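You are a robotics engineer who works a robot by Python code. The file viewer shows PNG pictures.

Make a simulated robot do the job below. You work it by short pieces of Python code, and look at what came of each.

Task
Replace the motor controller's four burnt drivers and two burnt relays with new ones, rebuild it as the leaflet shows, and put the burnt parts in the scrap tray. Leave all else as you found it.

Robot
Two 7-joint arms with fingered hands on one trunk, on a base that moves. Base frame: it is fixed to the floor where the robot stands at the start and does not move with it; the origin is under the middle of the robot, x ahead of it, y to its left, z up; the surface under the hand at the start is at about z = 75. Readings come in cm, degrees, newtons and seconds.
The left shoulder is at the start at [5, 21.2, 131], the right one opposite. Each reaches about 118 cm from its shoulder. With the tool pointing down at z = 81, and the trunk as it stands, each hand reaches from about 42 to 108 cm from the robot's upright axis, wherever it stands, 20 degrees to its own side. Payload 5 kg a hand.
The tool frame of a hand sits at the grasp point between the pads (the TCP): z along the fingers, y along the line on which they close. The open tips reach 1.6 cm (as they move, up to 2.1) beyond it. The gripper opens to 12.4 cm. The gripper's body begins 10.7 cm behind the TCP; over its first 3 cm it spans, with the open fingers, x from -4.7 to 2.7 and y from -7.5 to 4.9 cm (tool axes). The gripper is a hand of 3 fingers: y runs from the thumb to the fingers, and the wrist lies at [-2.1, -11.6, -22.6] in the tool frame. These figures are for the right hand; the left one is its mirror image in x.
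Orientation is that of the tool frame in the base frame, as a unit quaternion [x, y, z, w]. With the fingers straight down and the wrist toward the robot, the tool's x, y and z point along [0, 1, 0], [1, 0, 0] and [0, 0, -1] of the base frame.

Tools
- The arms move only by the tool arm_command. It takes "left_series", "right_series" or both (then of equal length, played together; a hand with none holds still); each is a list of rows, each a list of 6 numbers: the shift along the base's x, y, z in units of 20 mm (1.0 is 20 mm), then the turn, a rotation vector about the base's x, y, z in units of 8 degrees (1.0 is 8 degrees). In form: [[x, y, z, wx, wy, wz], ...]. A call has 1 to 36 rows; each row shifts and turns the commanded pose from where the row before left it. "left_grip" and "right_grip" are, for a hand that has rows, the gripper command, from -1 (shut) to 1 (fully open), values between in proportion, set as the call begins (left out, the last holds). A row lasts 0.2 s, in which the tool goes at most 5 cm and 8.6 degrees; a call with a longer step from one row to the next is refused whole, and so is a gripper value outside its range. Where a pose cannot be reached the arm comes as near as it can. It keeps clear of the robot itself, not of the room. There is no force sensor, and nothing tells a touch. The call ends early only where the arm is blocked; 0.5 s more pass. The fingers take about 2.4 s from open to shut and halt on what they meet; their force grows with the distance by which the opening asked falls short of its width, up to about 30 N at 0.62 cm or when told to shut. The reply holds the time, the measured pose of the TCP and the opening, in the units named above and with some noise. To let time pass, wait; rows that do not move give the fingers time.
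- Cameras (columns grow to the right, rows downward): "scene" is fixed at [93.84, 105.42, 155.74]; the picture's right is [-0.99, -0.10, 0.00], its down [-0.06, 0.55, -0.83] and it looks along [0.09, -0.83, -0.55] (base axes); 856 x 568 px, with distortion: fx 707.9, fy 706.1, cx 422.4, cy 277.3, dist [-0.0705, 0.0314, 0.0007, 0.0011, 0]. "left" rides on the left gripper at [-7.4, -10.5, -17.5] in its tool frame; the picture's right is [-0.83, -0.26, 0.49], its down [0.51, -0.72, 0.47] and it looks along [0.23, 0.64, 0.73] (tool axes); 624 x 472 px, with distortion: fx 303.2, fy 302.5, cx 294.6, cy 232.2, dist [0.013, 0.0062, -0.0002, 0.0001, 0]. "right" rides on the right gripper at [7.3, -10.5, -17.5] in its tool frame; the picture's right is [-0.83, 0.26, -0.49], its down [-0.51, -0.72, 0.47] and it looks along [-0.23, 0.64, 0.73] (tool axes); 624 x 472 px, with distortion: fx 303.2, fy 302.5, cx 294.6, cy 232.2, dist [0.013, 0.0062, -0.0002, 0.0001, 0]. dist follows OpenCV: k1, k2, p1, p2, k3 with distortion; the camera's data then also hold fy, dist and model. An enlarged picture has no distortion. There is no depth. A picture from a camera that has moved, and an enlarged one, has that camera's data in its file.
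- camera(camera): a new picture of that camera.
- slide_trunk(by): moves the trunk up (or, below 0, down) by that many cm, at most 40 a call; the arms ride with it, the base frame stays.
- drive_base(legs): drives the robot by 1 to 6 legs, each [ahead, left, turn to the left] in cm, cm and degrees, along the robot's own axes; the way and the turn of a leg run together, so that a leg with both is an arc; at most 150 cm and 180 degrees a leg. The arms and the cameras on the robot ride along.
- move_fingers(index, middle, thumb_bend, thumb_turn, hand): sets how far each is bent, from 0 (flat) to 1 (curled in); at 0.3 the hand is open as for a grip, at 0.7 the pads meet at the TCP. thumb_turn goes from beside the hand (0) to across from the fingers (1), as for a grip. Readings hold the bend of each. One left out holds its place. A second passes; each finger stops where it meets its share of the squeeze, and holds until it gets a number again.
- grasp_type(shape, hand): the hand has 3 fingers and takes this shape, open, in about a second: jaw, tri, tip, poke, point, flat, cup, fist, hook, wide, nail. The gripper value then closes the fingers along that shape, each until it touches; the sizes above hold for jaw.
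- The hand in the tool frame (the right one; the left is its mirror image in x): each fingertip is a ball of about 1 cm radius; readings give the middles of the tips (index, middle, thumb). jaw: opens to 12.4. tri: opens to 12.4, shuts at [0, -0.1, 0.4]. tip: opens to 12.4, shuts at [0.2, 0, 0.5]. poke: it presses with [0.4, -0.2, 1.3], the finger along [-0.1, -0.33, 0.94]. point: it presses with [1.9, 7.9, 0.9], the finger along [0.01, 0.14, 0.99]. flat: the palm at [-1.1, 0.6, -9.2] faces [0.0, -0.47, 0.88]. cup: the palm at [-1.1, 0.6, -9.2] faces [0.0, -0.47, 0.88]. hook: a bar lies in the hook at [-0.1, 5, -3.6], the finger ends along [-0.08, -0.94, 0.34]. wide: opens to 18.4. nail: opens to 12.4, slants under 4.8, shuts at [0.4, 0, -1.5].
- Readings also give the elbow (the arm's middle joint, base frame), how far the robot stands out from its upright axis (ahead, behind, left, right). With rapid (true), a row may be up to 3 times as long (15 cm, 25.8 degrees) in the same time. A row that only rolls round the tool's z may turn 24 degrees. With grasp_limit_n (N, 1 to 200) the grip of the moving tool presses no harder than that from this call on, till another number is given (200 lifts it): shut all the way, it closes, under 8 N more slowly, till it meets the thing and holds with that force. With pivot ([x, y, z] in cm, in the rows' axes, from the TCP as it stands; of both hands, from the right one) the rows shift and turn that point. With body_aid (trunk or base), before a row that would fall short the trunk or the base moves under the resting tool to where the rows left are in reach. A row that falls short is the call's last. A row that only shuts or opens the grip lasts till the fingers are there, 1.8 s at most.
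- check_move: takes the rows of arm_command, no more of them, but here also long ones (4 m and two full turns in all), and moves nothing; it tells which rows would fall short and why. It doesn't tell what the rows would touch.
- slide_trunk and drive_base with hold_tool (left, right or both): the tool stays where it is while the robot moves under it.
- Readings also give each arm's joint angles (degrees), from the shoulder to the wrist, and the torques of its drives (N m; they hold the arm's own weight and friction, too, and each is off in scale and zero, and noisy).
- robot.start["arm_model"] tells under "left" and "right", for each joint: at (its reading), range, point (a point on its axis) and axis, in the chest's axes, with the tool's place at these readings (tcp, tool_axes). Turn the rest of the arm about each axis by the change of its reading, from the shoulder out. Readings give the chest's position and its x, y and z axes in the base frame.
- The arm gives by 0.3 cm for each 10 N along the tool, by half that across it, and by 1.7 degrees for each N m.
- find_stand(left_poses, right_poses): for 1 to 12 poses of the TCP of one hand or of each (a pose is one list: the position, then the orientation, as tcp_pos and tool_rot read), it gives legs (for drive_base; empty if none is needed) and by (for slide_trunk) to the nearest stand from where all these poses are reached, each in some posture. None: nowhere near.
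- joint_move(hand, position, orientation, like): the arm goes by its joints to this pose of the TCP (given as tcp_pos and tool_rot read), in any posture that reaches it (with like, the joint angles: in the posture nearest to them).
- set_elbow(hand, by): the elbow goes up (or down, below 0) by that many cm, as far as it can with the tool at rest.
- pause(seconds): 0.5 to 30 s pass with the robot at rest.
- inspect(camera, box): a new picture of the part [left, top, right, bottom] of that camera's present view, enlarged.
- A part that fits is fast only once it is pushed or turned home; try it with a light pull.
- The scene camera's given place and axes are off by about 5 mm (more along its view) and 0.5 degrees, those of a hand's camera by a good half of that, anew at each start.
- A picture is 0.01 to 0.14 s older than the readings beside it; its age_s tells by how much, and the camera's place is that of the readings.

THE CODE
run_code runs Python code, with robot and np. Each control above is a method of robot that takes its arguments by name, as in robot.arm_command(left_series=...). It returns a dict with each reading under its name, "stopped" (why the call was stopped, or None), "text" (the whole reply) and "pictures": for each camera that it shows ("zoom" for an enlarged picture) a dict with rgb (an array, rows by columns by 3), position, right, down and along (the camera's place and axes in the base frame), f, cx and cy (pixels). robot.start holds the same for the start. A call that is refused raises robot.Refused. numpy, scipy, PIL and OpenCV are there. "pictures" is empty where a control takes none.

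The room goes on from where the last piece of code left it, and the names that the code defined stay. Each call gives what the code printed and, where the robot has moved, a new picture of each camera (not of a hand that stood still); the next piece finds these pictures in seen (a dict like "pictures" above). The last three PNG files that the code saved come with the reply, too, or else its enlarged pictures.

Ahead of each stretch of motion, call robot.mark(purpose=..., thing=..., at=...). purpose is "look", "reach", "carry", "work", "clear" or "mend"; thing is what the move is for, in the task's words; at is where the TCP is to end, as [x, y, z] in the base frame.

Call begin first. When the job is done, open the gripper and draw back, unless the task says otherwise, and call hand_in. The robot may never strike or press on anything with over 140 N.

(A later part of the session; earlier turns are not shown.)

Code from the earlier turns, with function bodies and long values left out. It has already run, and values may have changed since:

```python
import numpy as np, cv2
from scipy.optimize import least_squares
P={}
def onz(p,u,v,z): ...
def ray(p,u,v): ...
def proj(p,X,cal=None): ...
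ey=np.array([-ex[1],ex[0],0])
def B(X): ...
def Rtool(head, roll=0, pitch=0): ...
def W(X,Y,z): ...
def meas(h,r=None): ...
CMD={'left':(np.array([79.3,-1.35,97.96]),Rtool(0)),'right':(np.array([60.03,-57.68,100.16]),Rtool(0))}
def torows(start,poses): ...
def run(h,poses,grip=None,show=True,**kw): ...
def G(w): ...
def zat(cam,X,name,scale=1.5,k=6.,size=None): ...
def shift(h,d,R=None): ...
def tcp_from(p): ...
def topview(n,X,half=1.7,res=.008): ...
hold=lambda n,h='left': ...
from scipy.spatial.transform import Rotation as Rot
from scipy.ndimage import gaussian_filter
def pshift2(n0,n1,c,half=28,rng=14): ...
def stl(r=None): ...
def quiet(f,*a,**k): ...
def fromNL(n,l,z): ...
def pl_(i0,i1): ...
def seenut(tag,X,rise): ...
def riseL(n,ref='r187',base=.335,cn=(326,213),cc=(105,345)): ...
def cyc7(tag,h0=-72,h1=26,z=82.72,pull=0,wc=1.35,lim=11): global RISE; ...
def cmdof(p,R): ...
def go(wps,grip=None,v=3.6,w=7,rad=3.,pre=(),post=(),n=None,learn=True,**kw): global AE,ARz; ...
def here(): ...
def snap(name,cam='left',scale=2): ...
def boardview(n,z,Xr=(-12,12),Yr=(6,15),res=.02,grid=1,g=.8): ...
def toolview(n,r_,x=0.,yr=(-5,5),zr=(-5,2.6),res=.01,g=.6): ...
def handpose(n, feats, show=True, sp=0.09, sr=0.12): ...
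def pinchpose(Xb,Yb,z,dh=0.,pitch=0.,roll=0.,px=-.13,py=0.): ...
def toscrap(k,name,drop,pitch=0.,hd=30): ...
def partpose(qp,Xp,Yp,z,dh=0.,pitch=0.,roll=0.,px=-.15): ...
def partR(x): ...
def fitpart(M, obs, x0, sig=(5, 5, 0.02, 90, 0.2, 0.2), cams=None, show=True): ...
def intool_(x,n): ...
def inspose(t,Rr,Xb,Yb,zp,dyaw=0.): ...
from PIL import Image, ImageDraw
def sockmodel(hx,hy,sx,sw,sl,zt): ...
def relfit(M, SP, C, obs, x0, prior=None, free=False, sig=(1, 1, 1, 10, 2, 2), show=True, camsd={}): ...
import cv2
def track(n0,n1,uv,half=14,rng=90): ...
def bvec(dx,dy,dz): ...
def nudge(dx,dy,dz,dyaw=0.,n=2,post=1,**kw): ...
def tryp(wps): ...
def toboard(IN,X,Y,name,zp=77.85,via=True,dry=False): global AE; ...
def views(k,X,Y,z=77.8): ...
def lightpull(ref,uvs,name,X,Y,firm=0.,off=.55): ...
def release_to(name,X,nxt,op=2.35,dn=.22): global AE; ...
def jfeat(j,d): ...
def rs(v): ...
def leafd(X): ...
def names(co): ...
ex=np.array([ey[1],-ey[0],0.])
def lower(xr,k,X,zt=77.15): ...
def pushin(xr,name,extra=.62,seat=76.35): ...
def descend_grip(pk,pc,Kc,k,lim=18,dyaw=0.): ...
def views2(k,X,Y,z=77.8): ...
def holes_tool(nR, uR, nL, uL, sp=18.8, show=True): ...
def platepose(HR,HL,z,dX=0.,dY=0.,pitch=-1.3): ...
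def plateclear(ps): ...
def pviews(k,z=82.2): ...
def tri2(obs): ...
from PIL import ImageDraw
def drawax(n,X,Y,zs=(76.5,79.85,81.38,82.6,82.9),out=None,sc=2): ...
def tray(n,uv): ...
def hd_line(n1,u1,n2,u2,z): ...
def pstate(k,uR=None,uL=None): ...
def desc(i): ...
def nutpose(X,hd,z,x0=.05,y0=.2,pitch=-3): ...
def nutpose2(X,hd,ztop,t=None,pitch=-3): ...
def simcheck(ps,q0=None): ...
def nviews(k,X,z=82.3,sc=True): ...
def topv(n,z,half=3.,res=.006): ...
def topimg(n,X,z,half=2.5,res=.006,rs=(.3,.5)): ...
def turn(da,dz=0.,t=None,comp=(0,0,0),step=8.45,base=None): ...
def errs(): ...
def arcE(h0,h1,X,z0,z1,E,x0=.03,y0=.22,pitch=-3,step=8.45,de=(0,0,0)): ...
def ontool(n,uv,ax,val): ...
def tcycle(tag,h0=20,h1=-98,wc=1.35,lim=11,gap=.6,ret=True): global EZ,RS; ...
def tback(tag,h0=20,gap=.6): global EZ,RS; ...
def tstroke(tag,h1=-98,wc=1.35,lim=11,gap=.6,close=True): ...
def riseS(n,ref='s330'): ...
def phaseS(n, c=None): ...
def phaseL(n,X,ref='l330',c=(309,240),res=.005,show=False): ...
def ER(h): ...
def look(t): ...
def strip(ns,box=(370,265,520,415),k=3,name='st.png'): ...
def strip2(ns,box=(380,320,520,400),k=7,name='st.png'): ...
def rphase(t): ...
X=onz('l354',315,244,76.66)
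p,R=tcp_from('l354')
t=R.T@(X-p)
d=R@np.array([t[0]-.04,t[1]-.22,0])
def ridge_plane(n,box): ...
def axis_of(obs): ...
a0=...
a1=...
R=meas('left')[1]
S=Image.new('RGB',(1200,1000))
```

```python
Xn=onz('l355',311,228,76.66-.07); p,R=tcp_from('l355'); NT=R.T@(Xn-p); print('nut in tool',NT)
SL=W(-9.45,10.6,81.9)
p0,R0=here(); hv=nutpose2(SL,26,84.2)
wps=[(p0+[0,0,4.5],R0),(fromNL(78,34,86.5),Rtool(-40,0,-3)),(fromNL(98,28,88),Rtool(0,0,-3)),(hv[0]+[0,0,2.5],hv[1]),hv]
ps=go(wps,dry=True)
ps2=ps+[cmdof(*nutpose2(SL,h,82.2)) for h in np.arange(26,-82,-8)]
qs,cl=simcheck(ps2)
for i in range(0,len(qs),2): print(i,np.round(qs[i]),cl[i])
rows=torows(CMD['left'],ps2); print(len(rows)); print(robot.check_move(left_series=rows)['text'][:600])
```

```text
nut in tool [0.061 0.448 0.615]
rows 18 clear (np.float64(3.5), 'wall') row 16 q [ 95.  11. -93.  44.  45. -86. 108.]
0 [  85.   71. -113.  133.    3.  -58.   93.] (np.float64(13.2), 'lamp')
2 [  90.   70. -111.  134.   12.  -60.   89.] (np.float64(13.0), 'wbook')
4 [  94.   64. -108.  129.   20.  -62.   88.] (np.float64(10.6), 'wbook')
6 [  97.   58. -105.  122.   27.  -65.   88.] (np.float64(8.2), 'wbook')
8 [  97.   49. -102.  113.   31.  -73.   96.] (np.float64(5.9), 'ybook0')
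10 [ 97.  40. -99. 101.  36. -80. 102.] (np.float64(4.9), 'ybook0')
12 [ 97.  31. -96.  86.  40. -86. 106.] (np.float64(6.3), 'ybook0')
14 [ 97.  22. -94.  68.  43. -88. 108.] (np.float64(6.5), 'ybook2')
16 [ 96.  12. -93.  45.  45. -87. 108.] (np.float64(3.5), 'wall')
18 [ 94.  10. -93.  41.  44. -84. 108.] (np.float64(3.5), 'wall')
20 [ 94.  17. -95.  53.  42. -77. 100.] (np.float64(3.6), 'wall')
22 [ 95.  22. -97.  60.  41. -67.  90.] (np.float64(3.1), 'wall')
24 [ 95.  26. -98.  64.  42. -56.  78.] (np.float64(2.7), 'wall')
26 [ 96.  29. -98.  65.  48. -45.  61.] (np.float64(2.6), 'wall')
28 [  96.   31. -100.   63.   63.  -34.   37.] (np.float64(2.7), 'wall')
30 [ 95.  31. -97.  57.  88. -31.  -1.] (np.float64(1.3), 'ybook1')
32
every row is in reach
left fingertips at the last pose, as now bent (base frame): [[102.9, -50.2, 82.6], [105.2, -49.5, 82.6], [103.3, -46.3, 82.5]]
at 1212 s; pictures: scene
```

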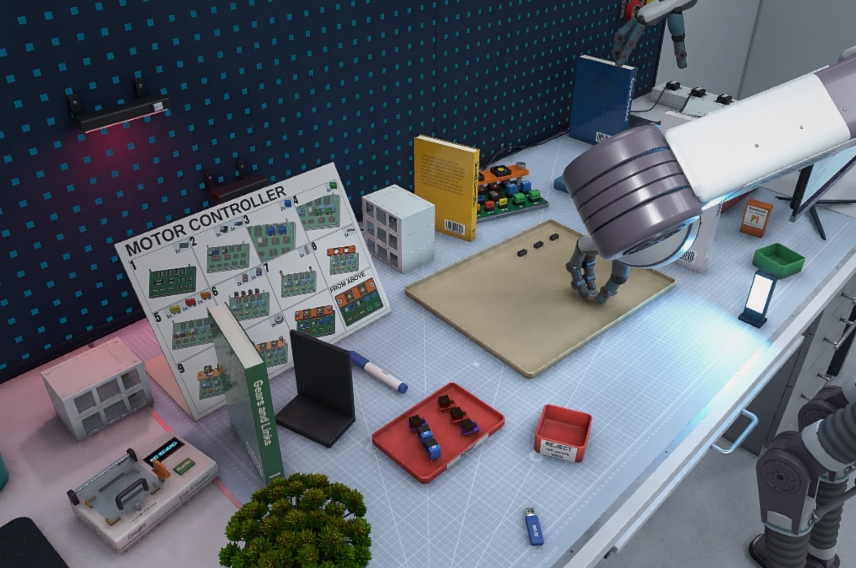

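```python
robot.mark(purpose='carry',thing='thumb nut to the left stud',at=list(np.round(nutpose2(SL,26,82.3)[0],1)))
go(wps,pre=[shift('left',[0,0,.5]),shift('left',[0,0,1.5])],post=2)
zat('left',W(-9.45,10.6,82.2),'l356',2.,6); zat('right',W(-9.45,10.6,82.5),'r356',1.5,12)
topimg('l356',SL,80.44,3).save('tv.png')
```

```text
rows 22 clear (np.float64(3.5), 'wall') row 18 q [ 95.  11. -93.  44.  45. -86. 108.]
   err [ 0.04  0.58 -0.23] [0.25 0.23 0.12]
1216.9 [103.41, -48.38, 84.85] hd 26 w 1.95 I -1.13 2.0 0.39 M 1.21 1.72 0.35 T 0.03 -1.59 0.23 F [-0.2  0.7 -0.7] el 118.53
at 1217 s; pictures: scene, left, l356.png, r356.png, tv.png
```

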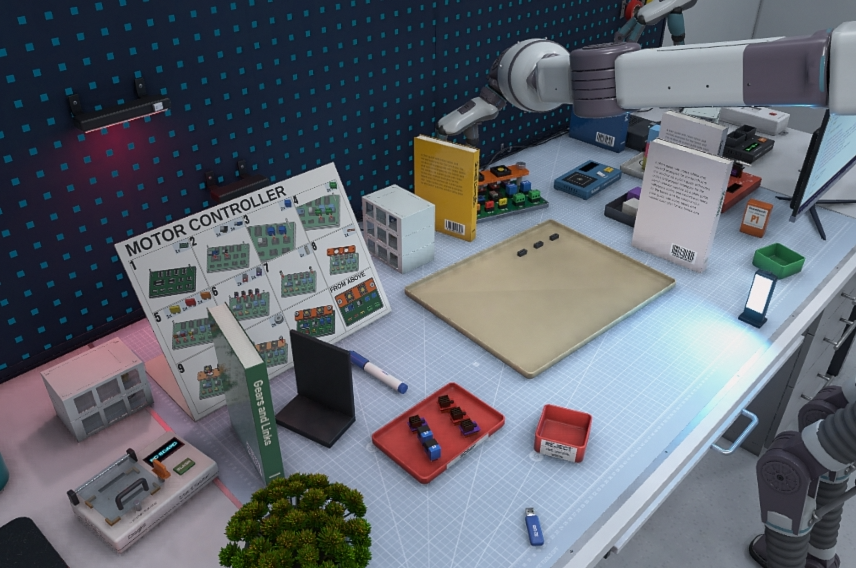

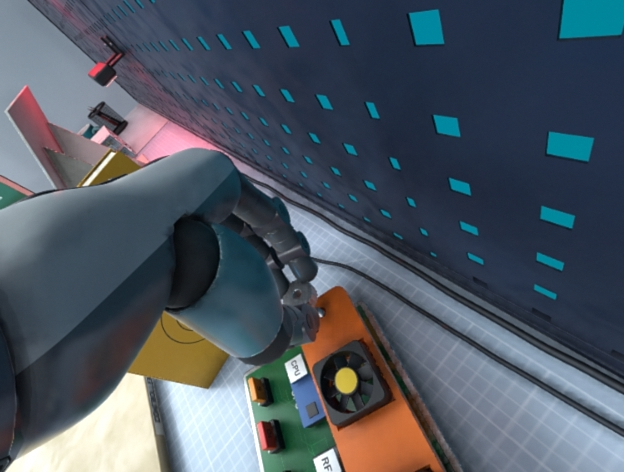

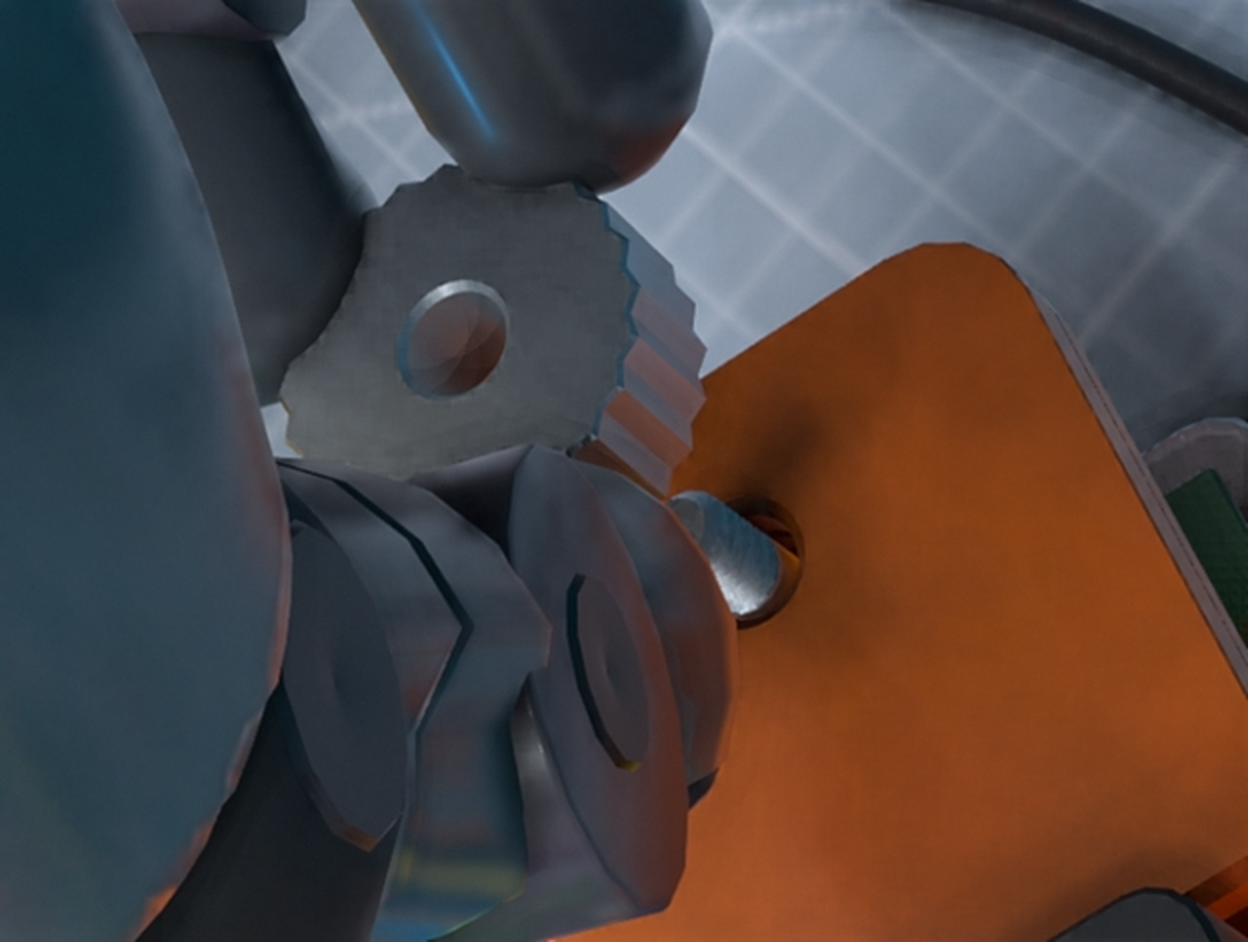

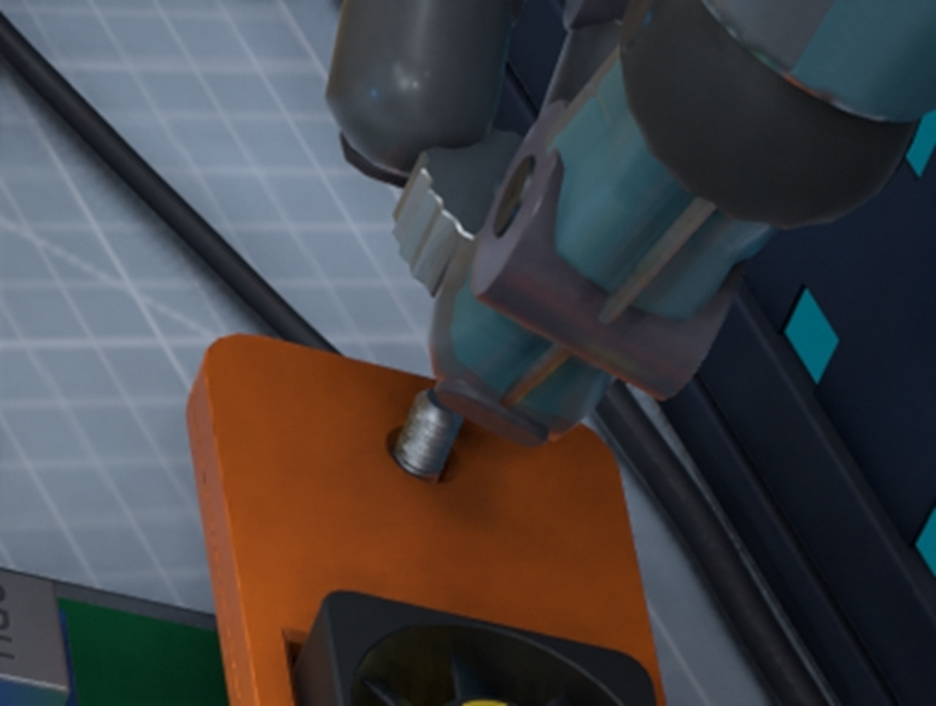

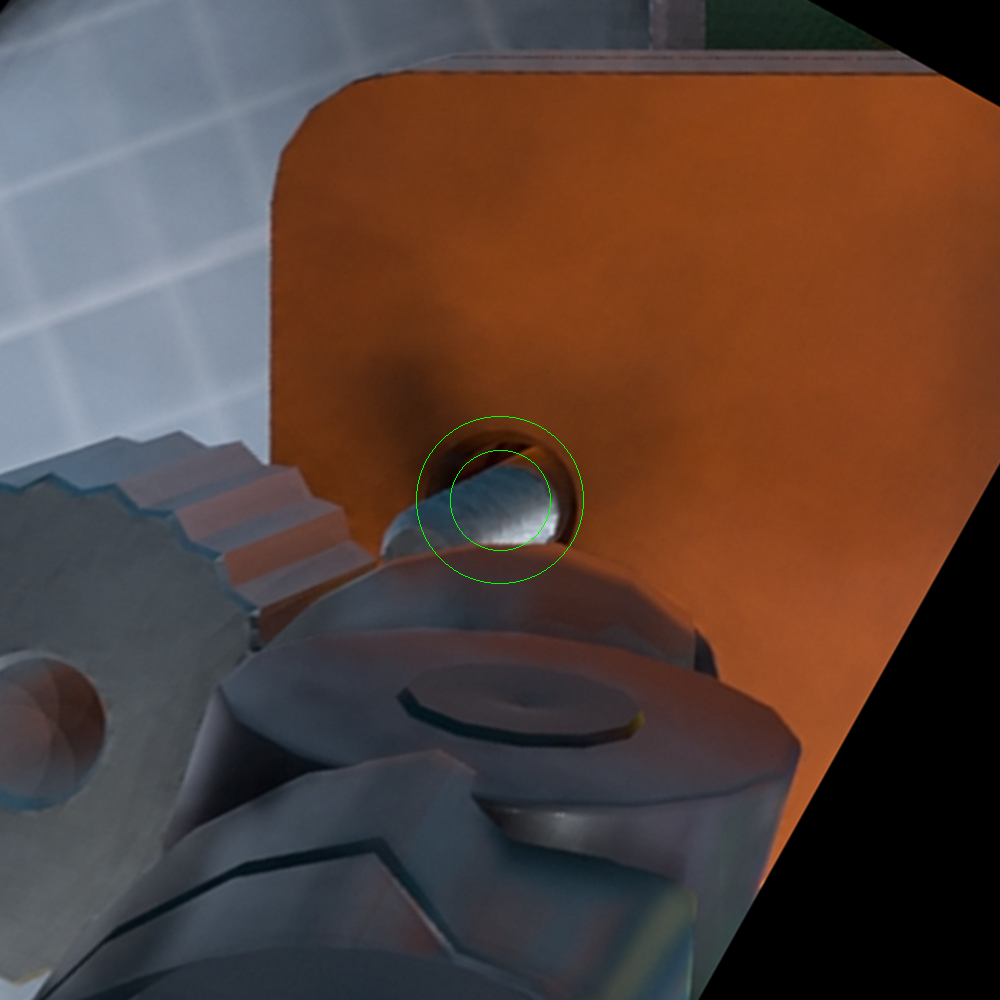

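```python
zat('left',W(-9.5,10.5,84),'l356n',2.,12); zat('right',W(-9.7,10.5,83.9),'r356n',2.,24)
p,R=tcp_from('l356'); print('stud',B(onz('l356',688,519,81.38)))
o,d=tray('l356',(454,339)); 
for z in (.5,.6,.7): t=o+d*(z-o[2])/d[2]; print(t,B(p+R@t))
```

```text
stud [-9.395 10.61  81.38 ]
[0.011 0.398 0.5  ] [-9.456 10.648 84.46 ]
[0.051 0.457 0.6  ] [-9.523 10.614 84.363]
[0.09  0.517 0.7  ] [-9.591 10.58  84.266]
at 1217 s; pictures: l356n.png, r356n.png
```

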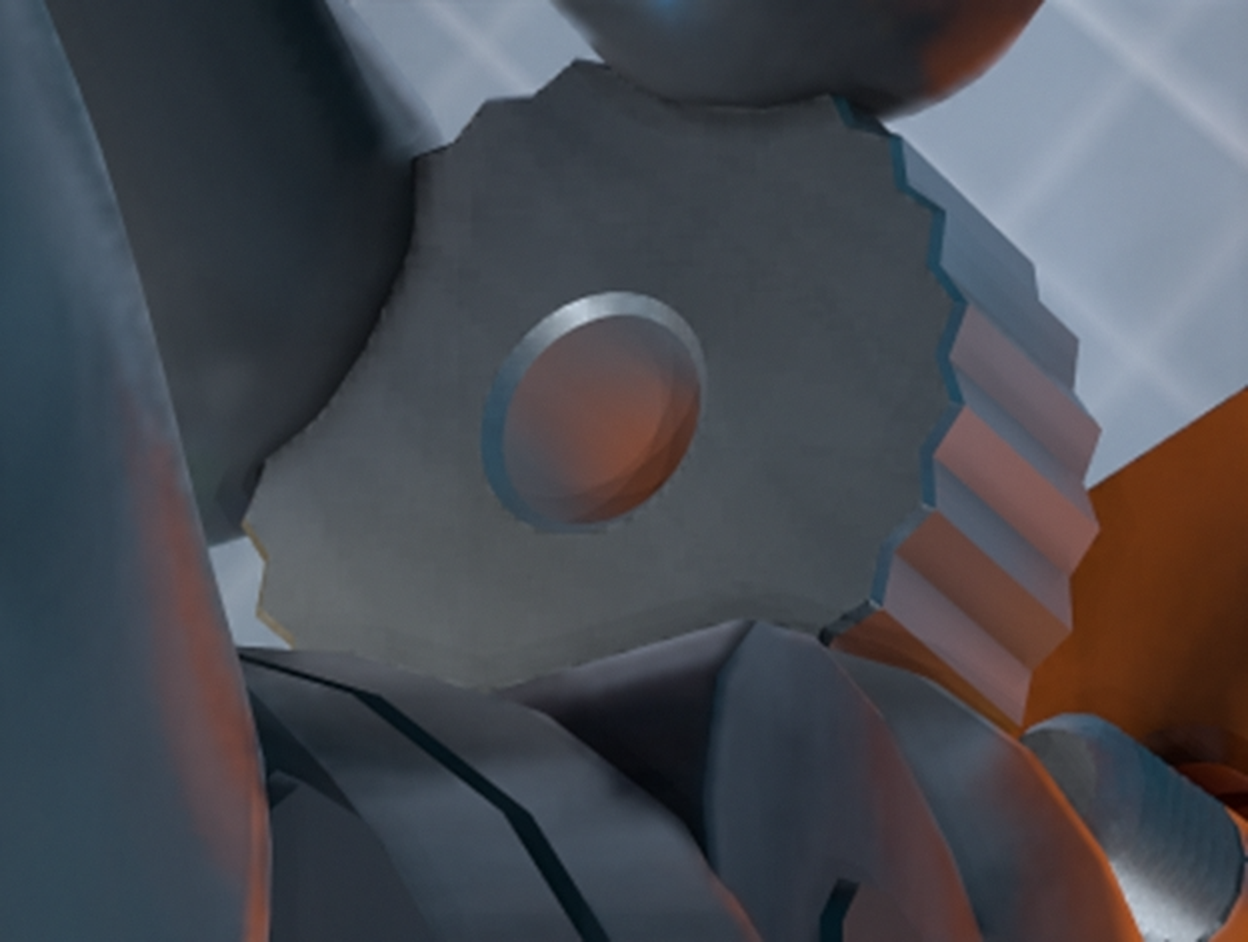

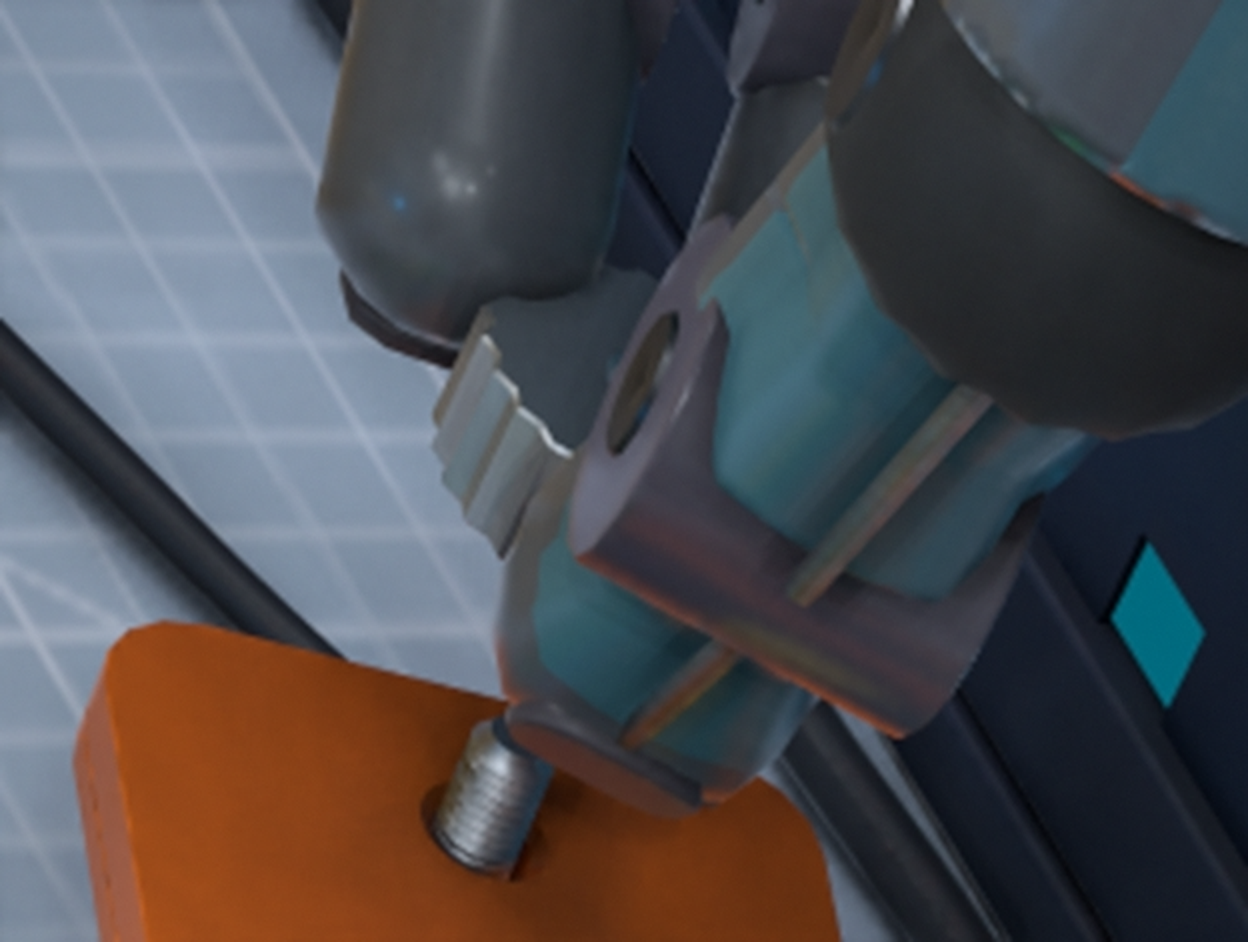

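```python
def nutfit(n,tops,bots,ctr,X0,RH=None,zprior=None):
    pic=P[n]
    def pts(x,ks,dz):
        Rm=Rot.from_rotvec([x[3],x[4],0]).as_matrix(); a=x[5]+np.radians(15)*np.array(ks); return x[:3]+np.c_[x[6]*np.cos(a),x[6]*np.sin(a),np.full(len(a),dz)]@Rm.T
    tp=np.array([onz(n,*u,X0[2]) for u in tops])-X0; an=np.arctan2(tp[:,1],tp[:,0]); ph=np.angle(np.sum(np.exp(24j*an)))/24; kt=np.round((an-ph)/np.radians(15))
    bp=np.array([onz(n,*u,X0[2]-.9) for u in bots])-X0; kb=np.round((np.arctan2(bp[:,1],bp[:,0])-ph)/np.radians(15))
    def res(x):
        e=[(proj(pic,pts(x,kt,-.03))-tops).ravel()/1.5,(proj(pic,pts(x,kb,-x[7]))-bots).ravel()/1.5,(proj(pic,x[:3])[0]-ctr)/1.5]
        if RH is None: e+=[[(x[2]-X0[2])/.001,x[3]/1e-4,x[4]/1e-4]]
        else: e+=[[(x[6]-RH[0])/.003,(x[7]-RH[1])/.008,(x[2]-X0[2])/.1]]
        return np.concatenate(e)
    s=least_squares(res,np.r_[X0,0,0,ph,1.2,.9]); x=s.x; ax=Rot.from_rotvec([x[3],x[4],0]).as_matrix()[:,2]
    print(n,'rms px %.1f'%(1.5*np.sqrt(np.mean(s.fun**2))),'top',np.round(x[:3],2),'R,H',np.round(x[6:],3),'kt',kt,'kb',kb); return x[:3],ax,x[6:]
X0=onz('l352',453,338,76.66)
_,_,RH=nutfit('l352',np.array([(568,258),(579,290),(581,326),(576,362),(563,398),(330,355),(335,318),(348,283),(398,228),(429,213),(461,206),(494,206),(525,216)],float),np.array([(615,297),(627,331),(630,366),(624,400),(610,435),(588,466),(559,492)],float),np.array([453,338]),X0)
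X0=onz('l356n',594,413,84.36)
c,ax,_=nutfit('l356n',np.array([(243,522),(258,612),(484,101),(578,59),(944,212),(966,303),(961,404),(935,508),(885,608)],float),np.array([(1034,264),(1079,338),(1101,430),(1099,528),(1072,628),(1023,727)],float),np.array([594,413]),X0,RH)
p,R=tcp_from('l356n'); print('tilt board X,Y deg',np.degrees([ax@ex,ax@ey]),'in tool',R.T@(c-p),R.T@ax,'top',B(c),'bottom',B(c-1.46*ax))
a2=axis_of([('l356n',[(485,150),(540,200),(535,260),(515,335),(448,295),(478,230)]),('r356n',[(240,185),(272,222),(250,262),(224,222)])]); print(np.degrees([a2@ex,a2@ey]))
```

```text
l352 rms px 1.2 top [ 73.42 -10.42  76.66] R,H [1.244 0.99 ] kt [ -8.  -9. -10. -11.  12.   2.   1.   0.  -2.  -3.  -4.  -5.  -6.] kb [ -8.  -9. -10. -11.  12.  11.  10.]
l356n rms px 1.4 top [103.89 -48.24  84.28] R,H [1.243 0.987] kt [ 7.  8.  2.  1. -4. -5. -6. -7. -8.] kb [-3. -4. -5. -6. -7. -8.]
tilt board X,Y deg [-0.413  2.737] in tool [0.093 0.509 0.689] [-0.041  0.062 -0.997] top [-9.582 10.576 84.277] bottom [-9.572 10.507 82.819]
  coherence [np.float64(8.6), np.float64(4.6)]
[-9.778  2.737]
at 1217 s; pictures: none, as the robot has not moved
```

```python
pic=P['r356n']; off=np.array([486,826])-proj(pic,W(-9.40,10.49,80.44))[0]; print(off, proj(pic,W(-9.40,10.49,81.38))[0]+off)
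im=Image.fromarray(pic['rgb']).resize((1248,942),Image.LANCZOS); d=ImageDraw.Draw(im)
u=np.cross(ax,[1,0,0]); u/=np.linalg.norm(u); v=np.cross(ax,u)
for dz,col in((-.03,(0,255,0)),(-.99,(255,0,255))):
    pts=np.array([c+dz*ax+1.243*(np.cos(a)*u+np.sin(a)*v) for a in np.radians(np.arange(0,361,6))]); d.line([tuple(x) for x in proj(pic,pts)+off],fill=col)
d.line([tuple(x) for x in proj(pic,np.array([W(-9.4,10.49,80.44),W(-9.4,10.49,81.38)]))+off],fill=(0,255,255))
im.crop((350,230,850,930)).resize((800,1120),Image.LANCZOS).save('ov.png')
for nm,dv in(('X',ex),('Y',ey),('Z',np.array([0,0,1.]))): print(nm,proj(pic,c+.1*dv)[0]-proj(pic,c)[0])
```

```text
[ 24.196 -49.257] [528.602 725.529]
X [ 2.093 10.595]
Y [14.3    3.829]
Z [  4.904 -11.559]
at 1217 s; pictures: ov.png
```

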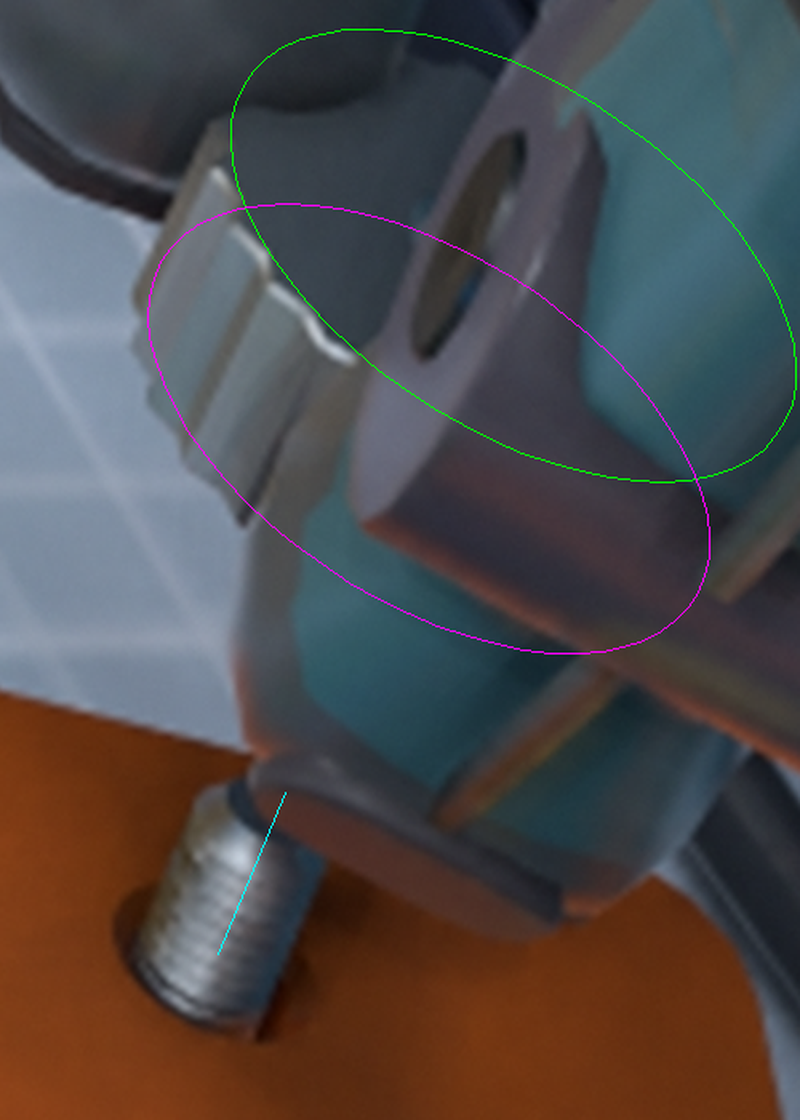

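```python
NT=np.array([0.08,0.5,0.67]); NB=NT-1.46*(R.T@ax)
nudge(0.14,-0.02,-1.25,n=3,post=1)
def lcheck(k):
    zat('left',W(-9.45,10.6,82.2),'l%s'%k,2.,6); zat('right',W(-9.7,10.5,82.3),'r%s'%k,2.,24)
    a=topview('l356',np.array([SL[0],SL[1],80.44]),3,.006); b=topview('l%s'%k,np.array([SL[0],SL[1],80.44]),3,.006)
    P['_a']={'rgb':a}; P['_b']={'rgb':b}; s=pshift2('_a','_b',(320,115),70,40)
    stud=np.array([-9.40+s[0]*.006,10.49-s[1]*.006]); p,R=tcp_from('l%s'%k); nb=B(p+R@NB); print('plate shift px',s,'stud',stud,'nut bottom',nb,'offset',np.round(nb[:2]-stud,2))
    Image.fromarray(b).save('tv.png')
lcheck(357)
```

```text
1217.9 [103.13, -48.74, 83.68] hd 26 w 1.94 I -1.22 1.88 0.37 M 1.21 1.72 0.35 T 0.03 -1.59 0.23 F [ 0.   0.6 -1.4] el 117.63
plate shift px [-22.19   3.11] stud [-9.533 10.471] nut bottom [-9.423 10.572 81.536] offset [0.11 0.1 ]
at 1218 s; pictures: scene, left, l357.png, r357.png, tv.png
```

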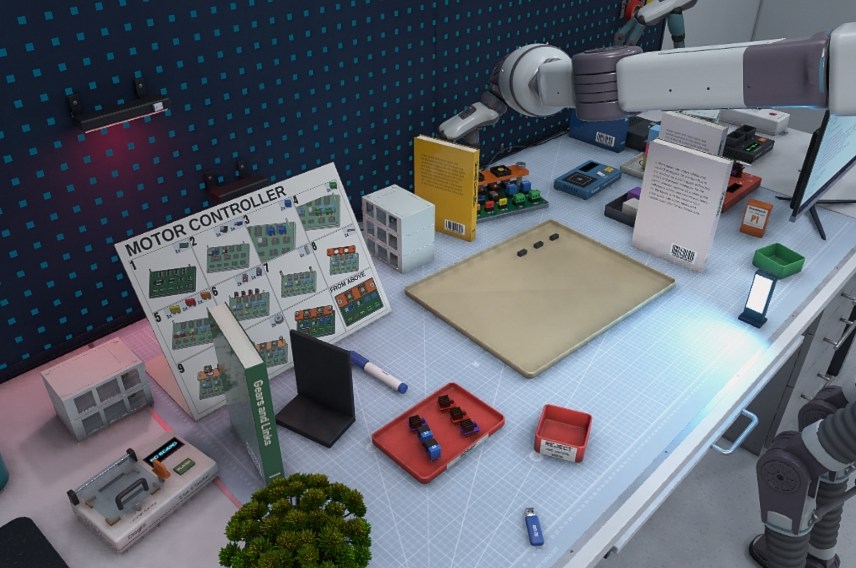

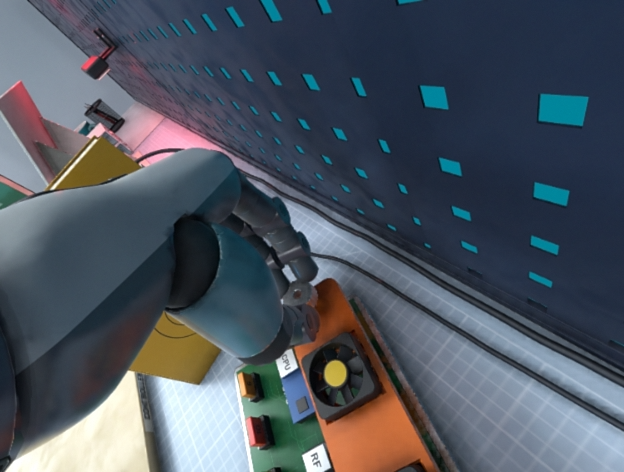

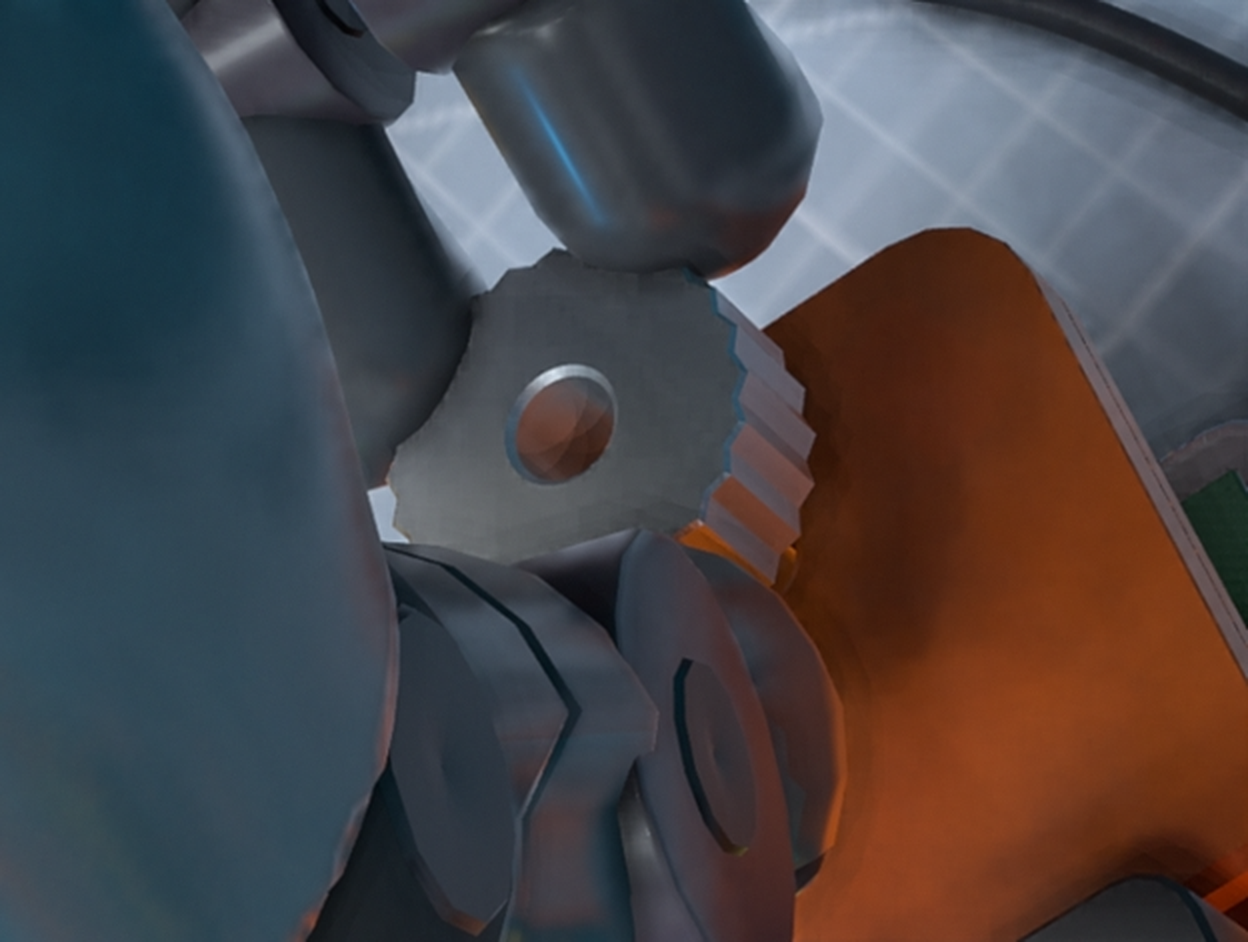

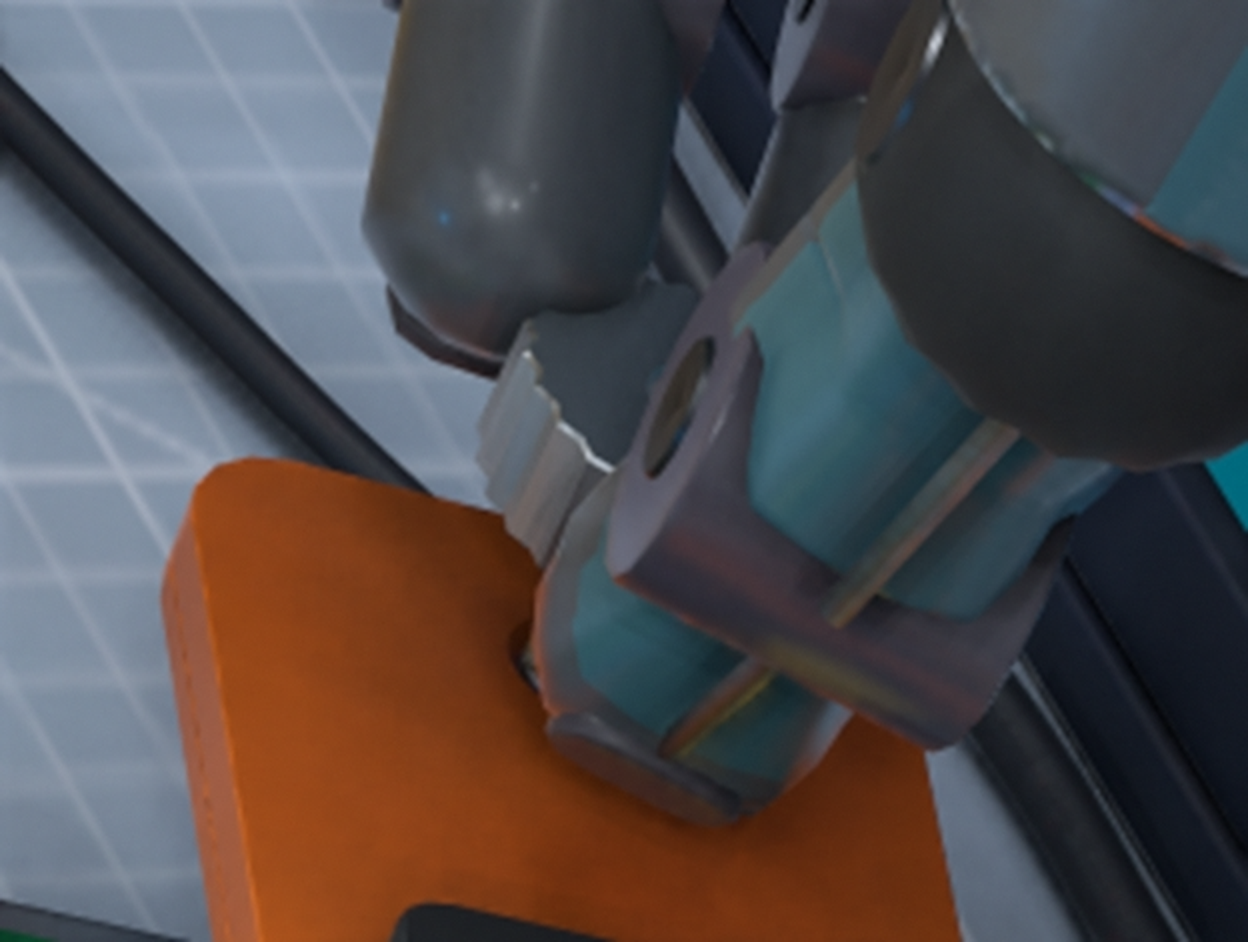

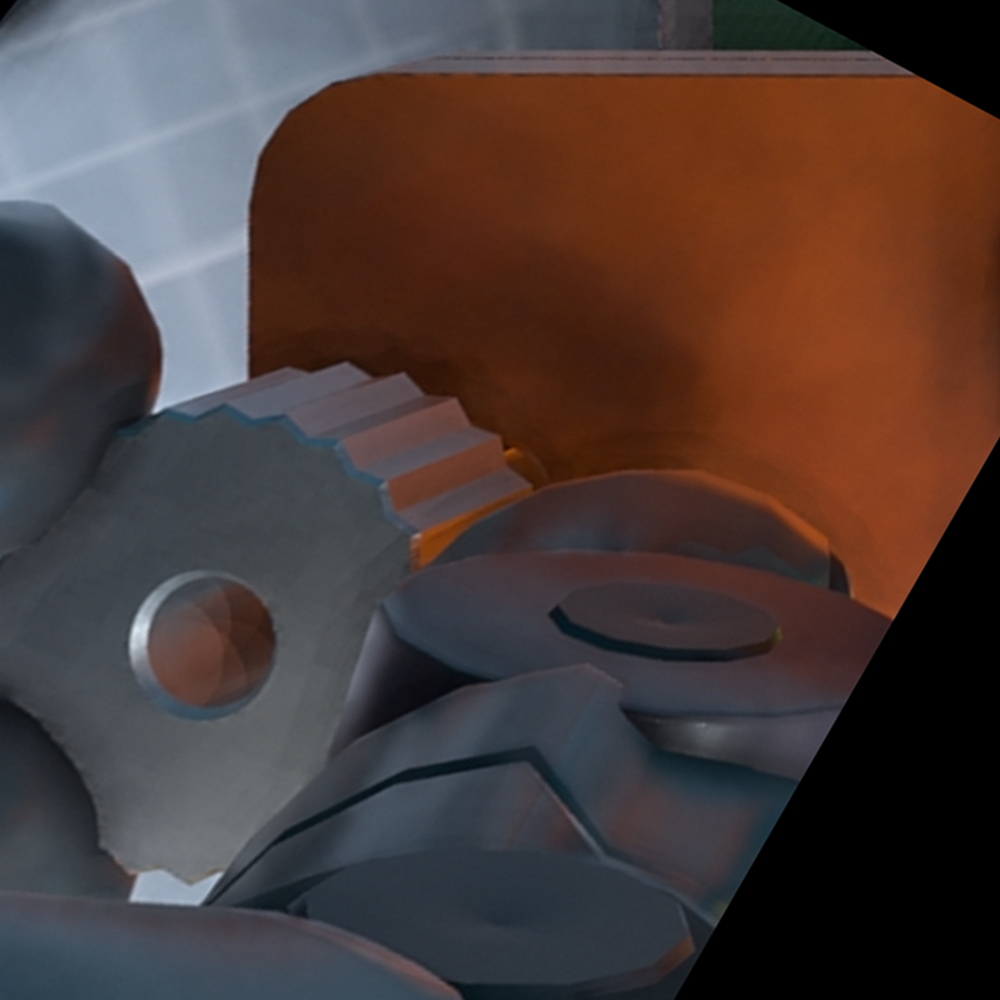

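```python
b=shift('left',bvec(-.10,-.07,-.05))
r=quiet(run,'left',[b,b]+[(b[0]+[0,0,-z],b[1]) for z in(.22,.45,.67,.67)],show=False); stl(); print(errs())
lcheck(358)
def nut_tool(n,uv,z=.67):
    o,d=tray(n,uv); return np.round(o+d*(z-o[2])/d[2],2)
print(nut_tool('l357',(561,423)))
```

```text
1219.3 [103.25, -48.58, 82.83] hd 26 w 1.89 I -1.22 1.88 0.37 M 1.21 1.72 0.35 T 0.01 -1.68 0.31 F [-1.3  1.1 -2.2] el 117.46
[-0.04  0.32 -0.28]
plate shift px [-10.17  11.55] stud [-9.461 10.421] nut bottom [-9.457 10.437 80.801] offset [0.   0.02]
[0.08 0.5  0.67]
at 1219 s; pictures: scene, left, l358.png, r358.png, tv.png
```

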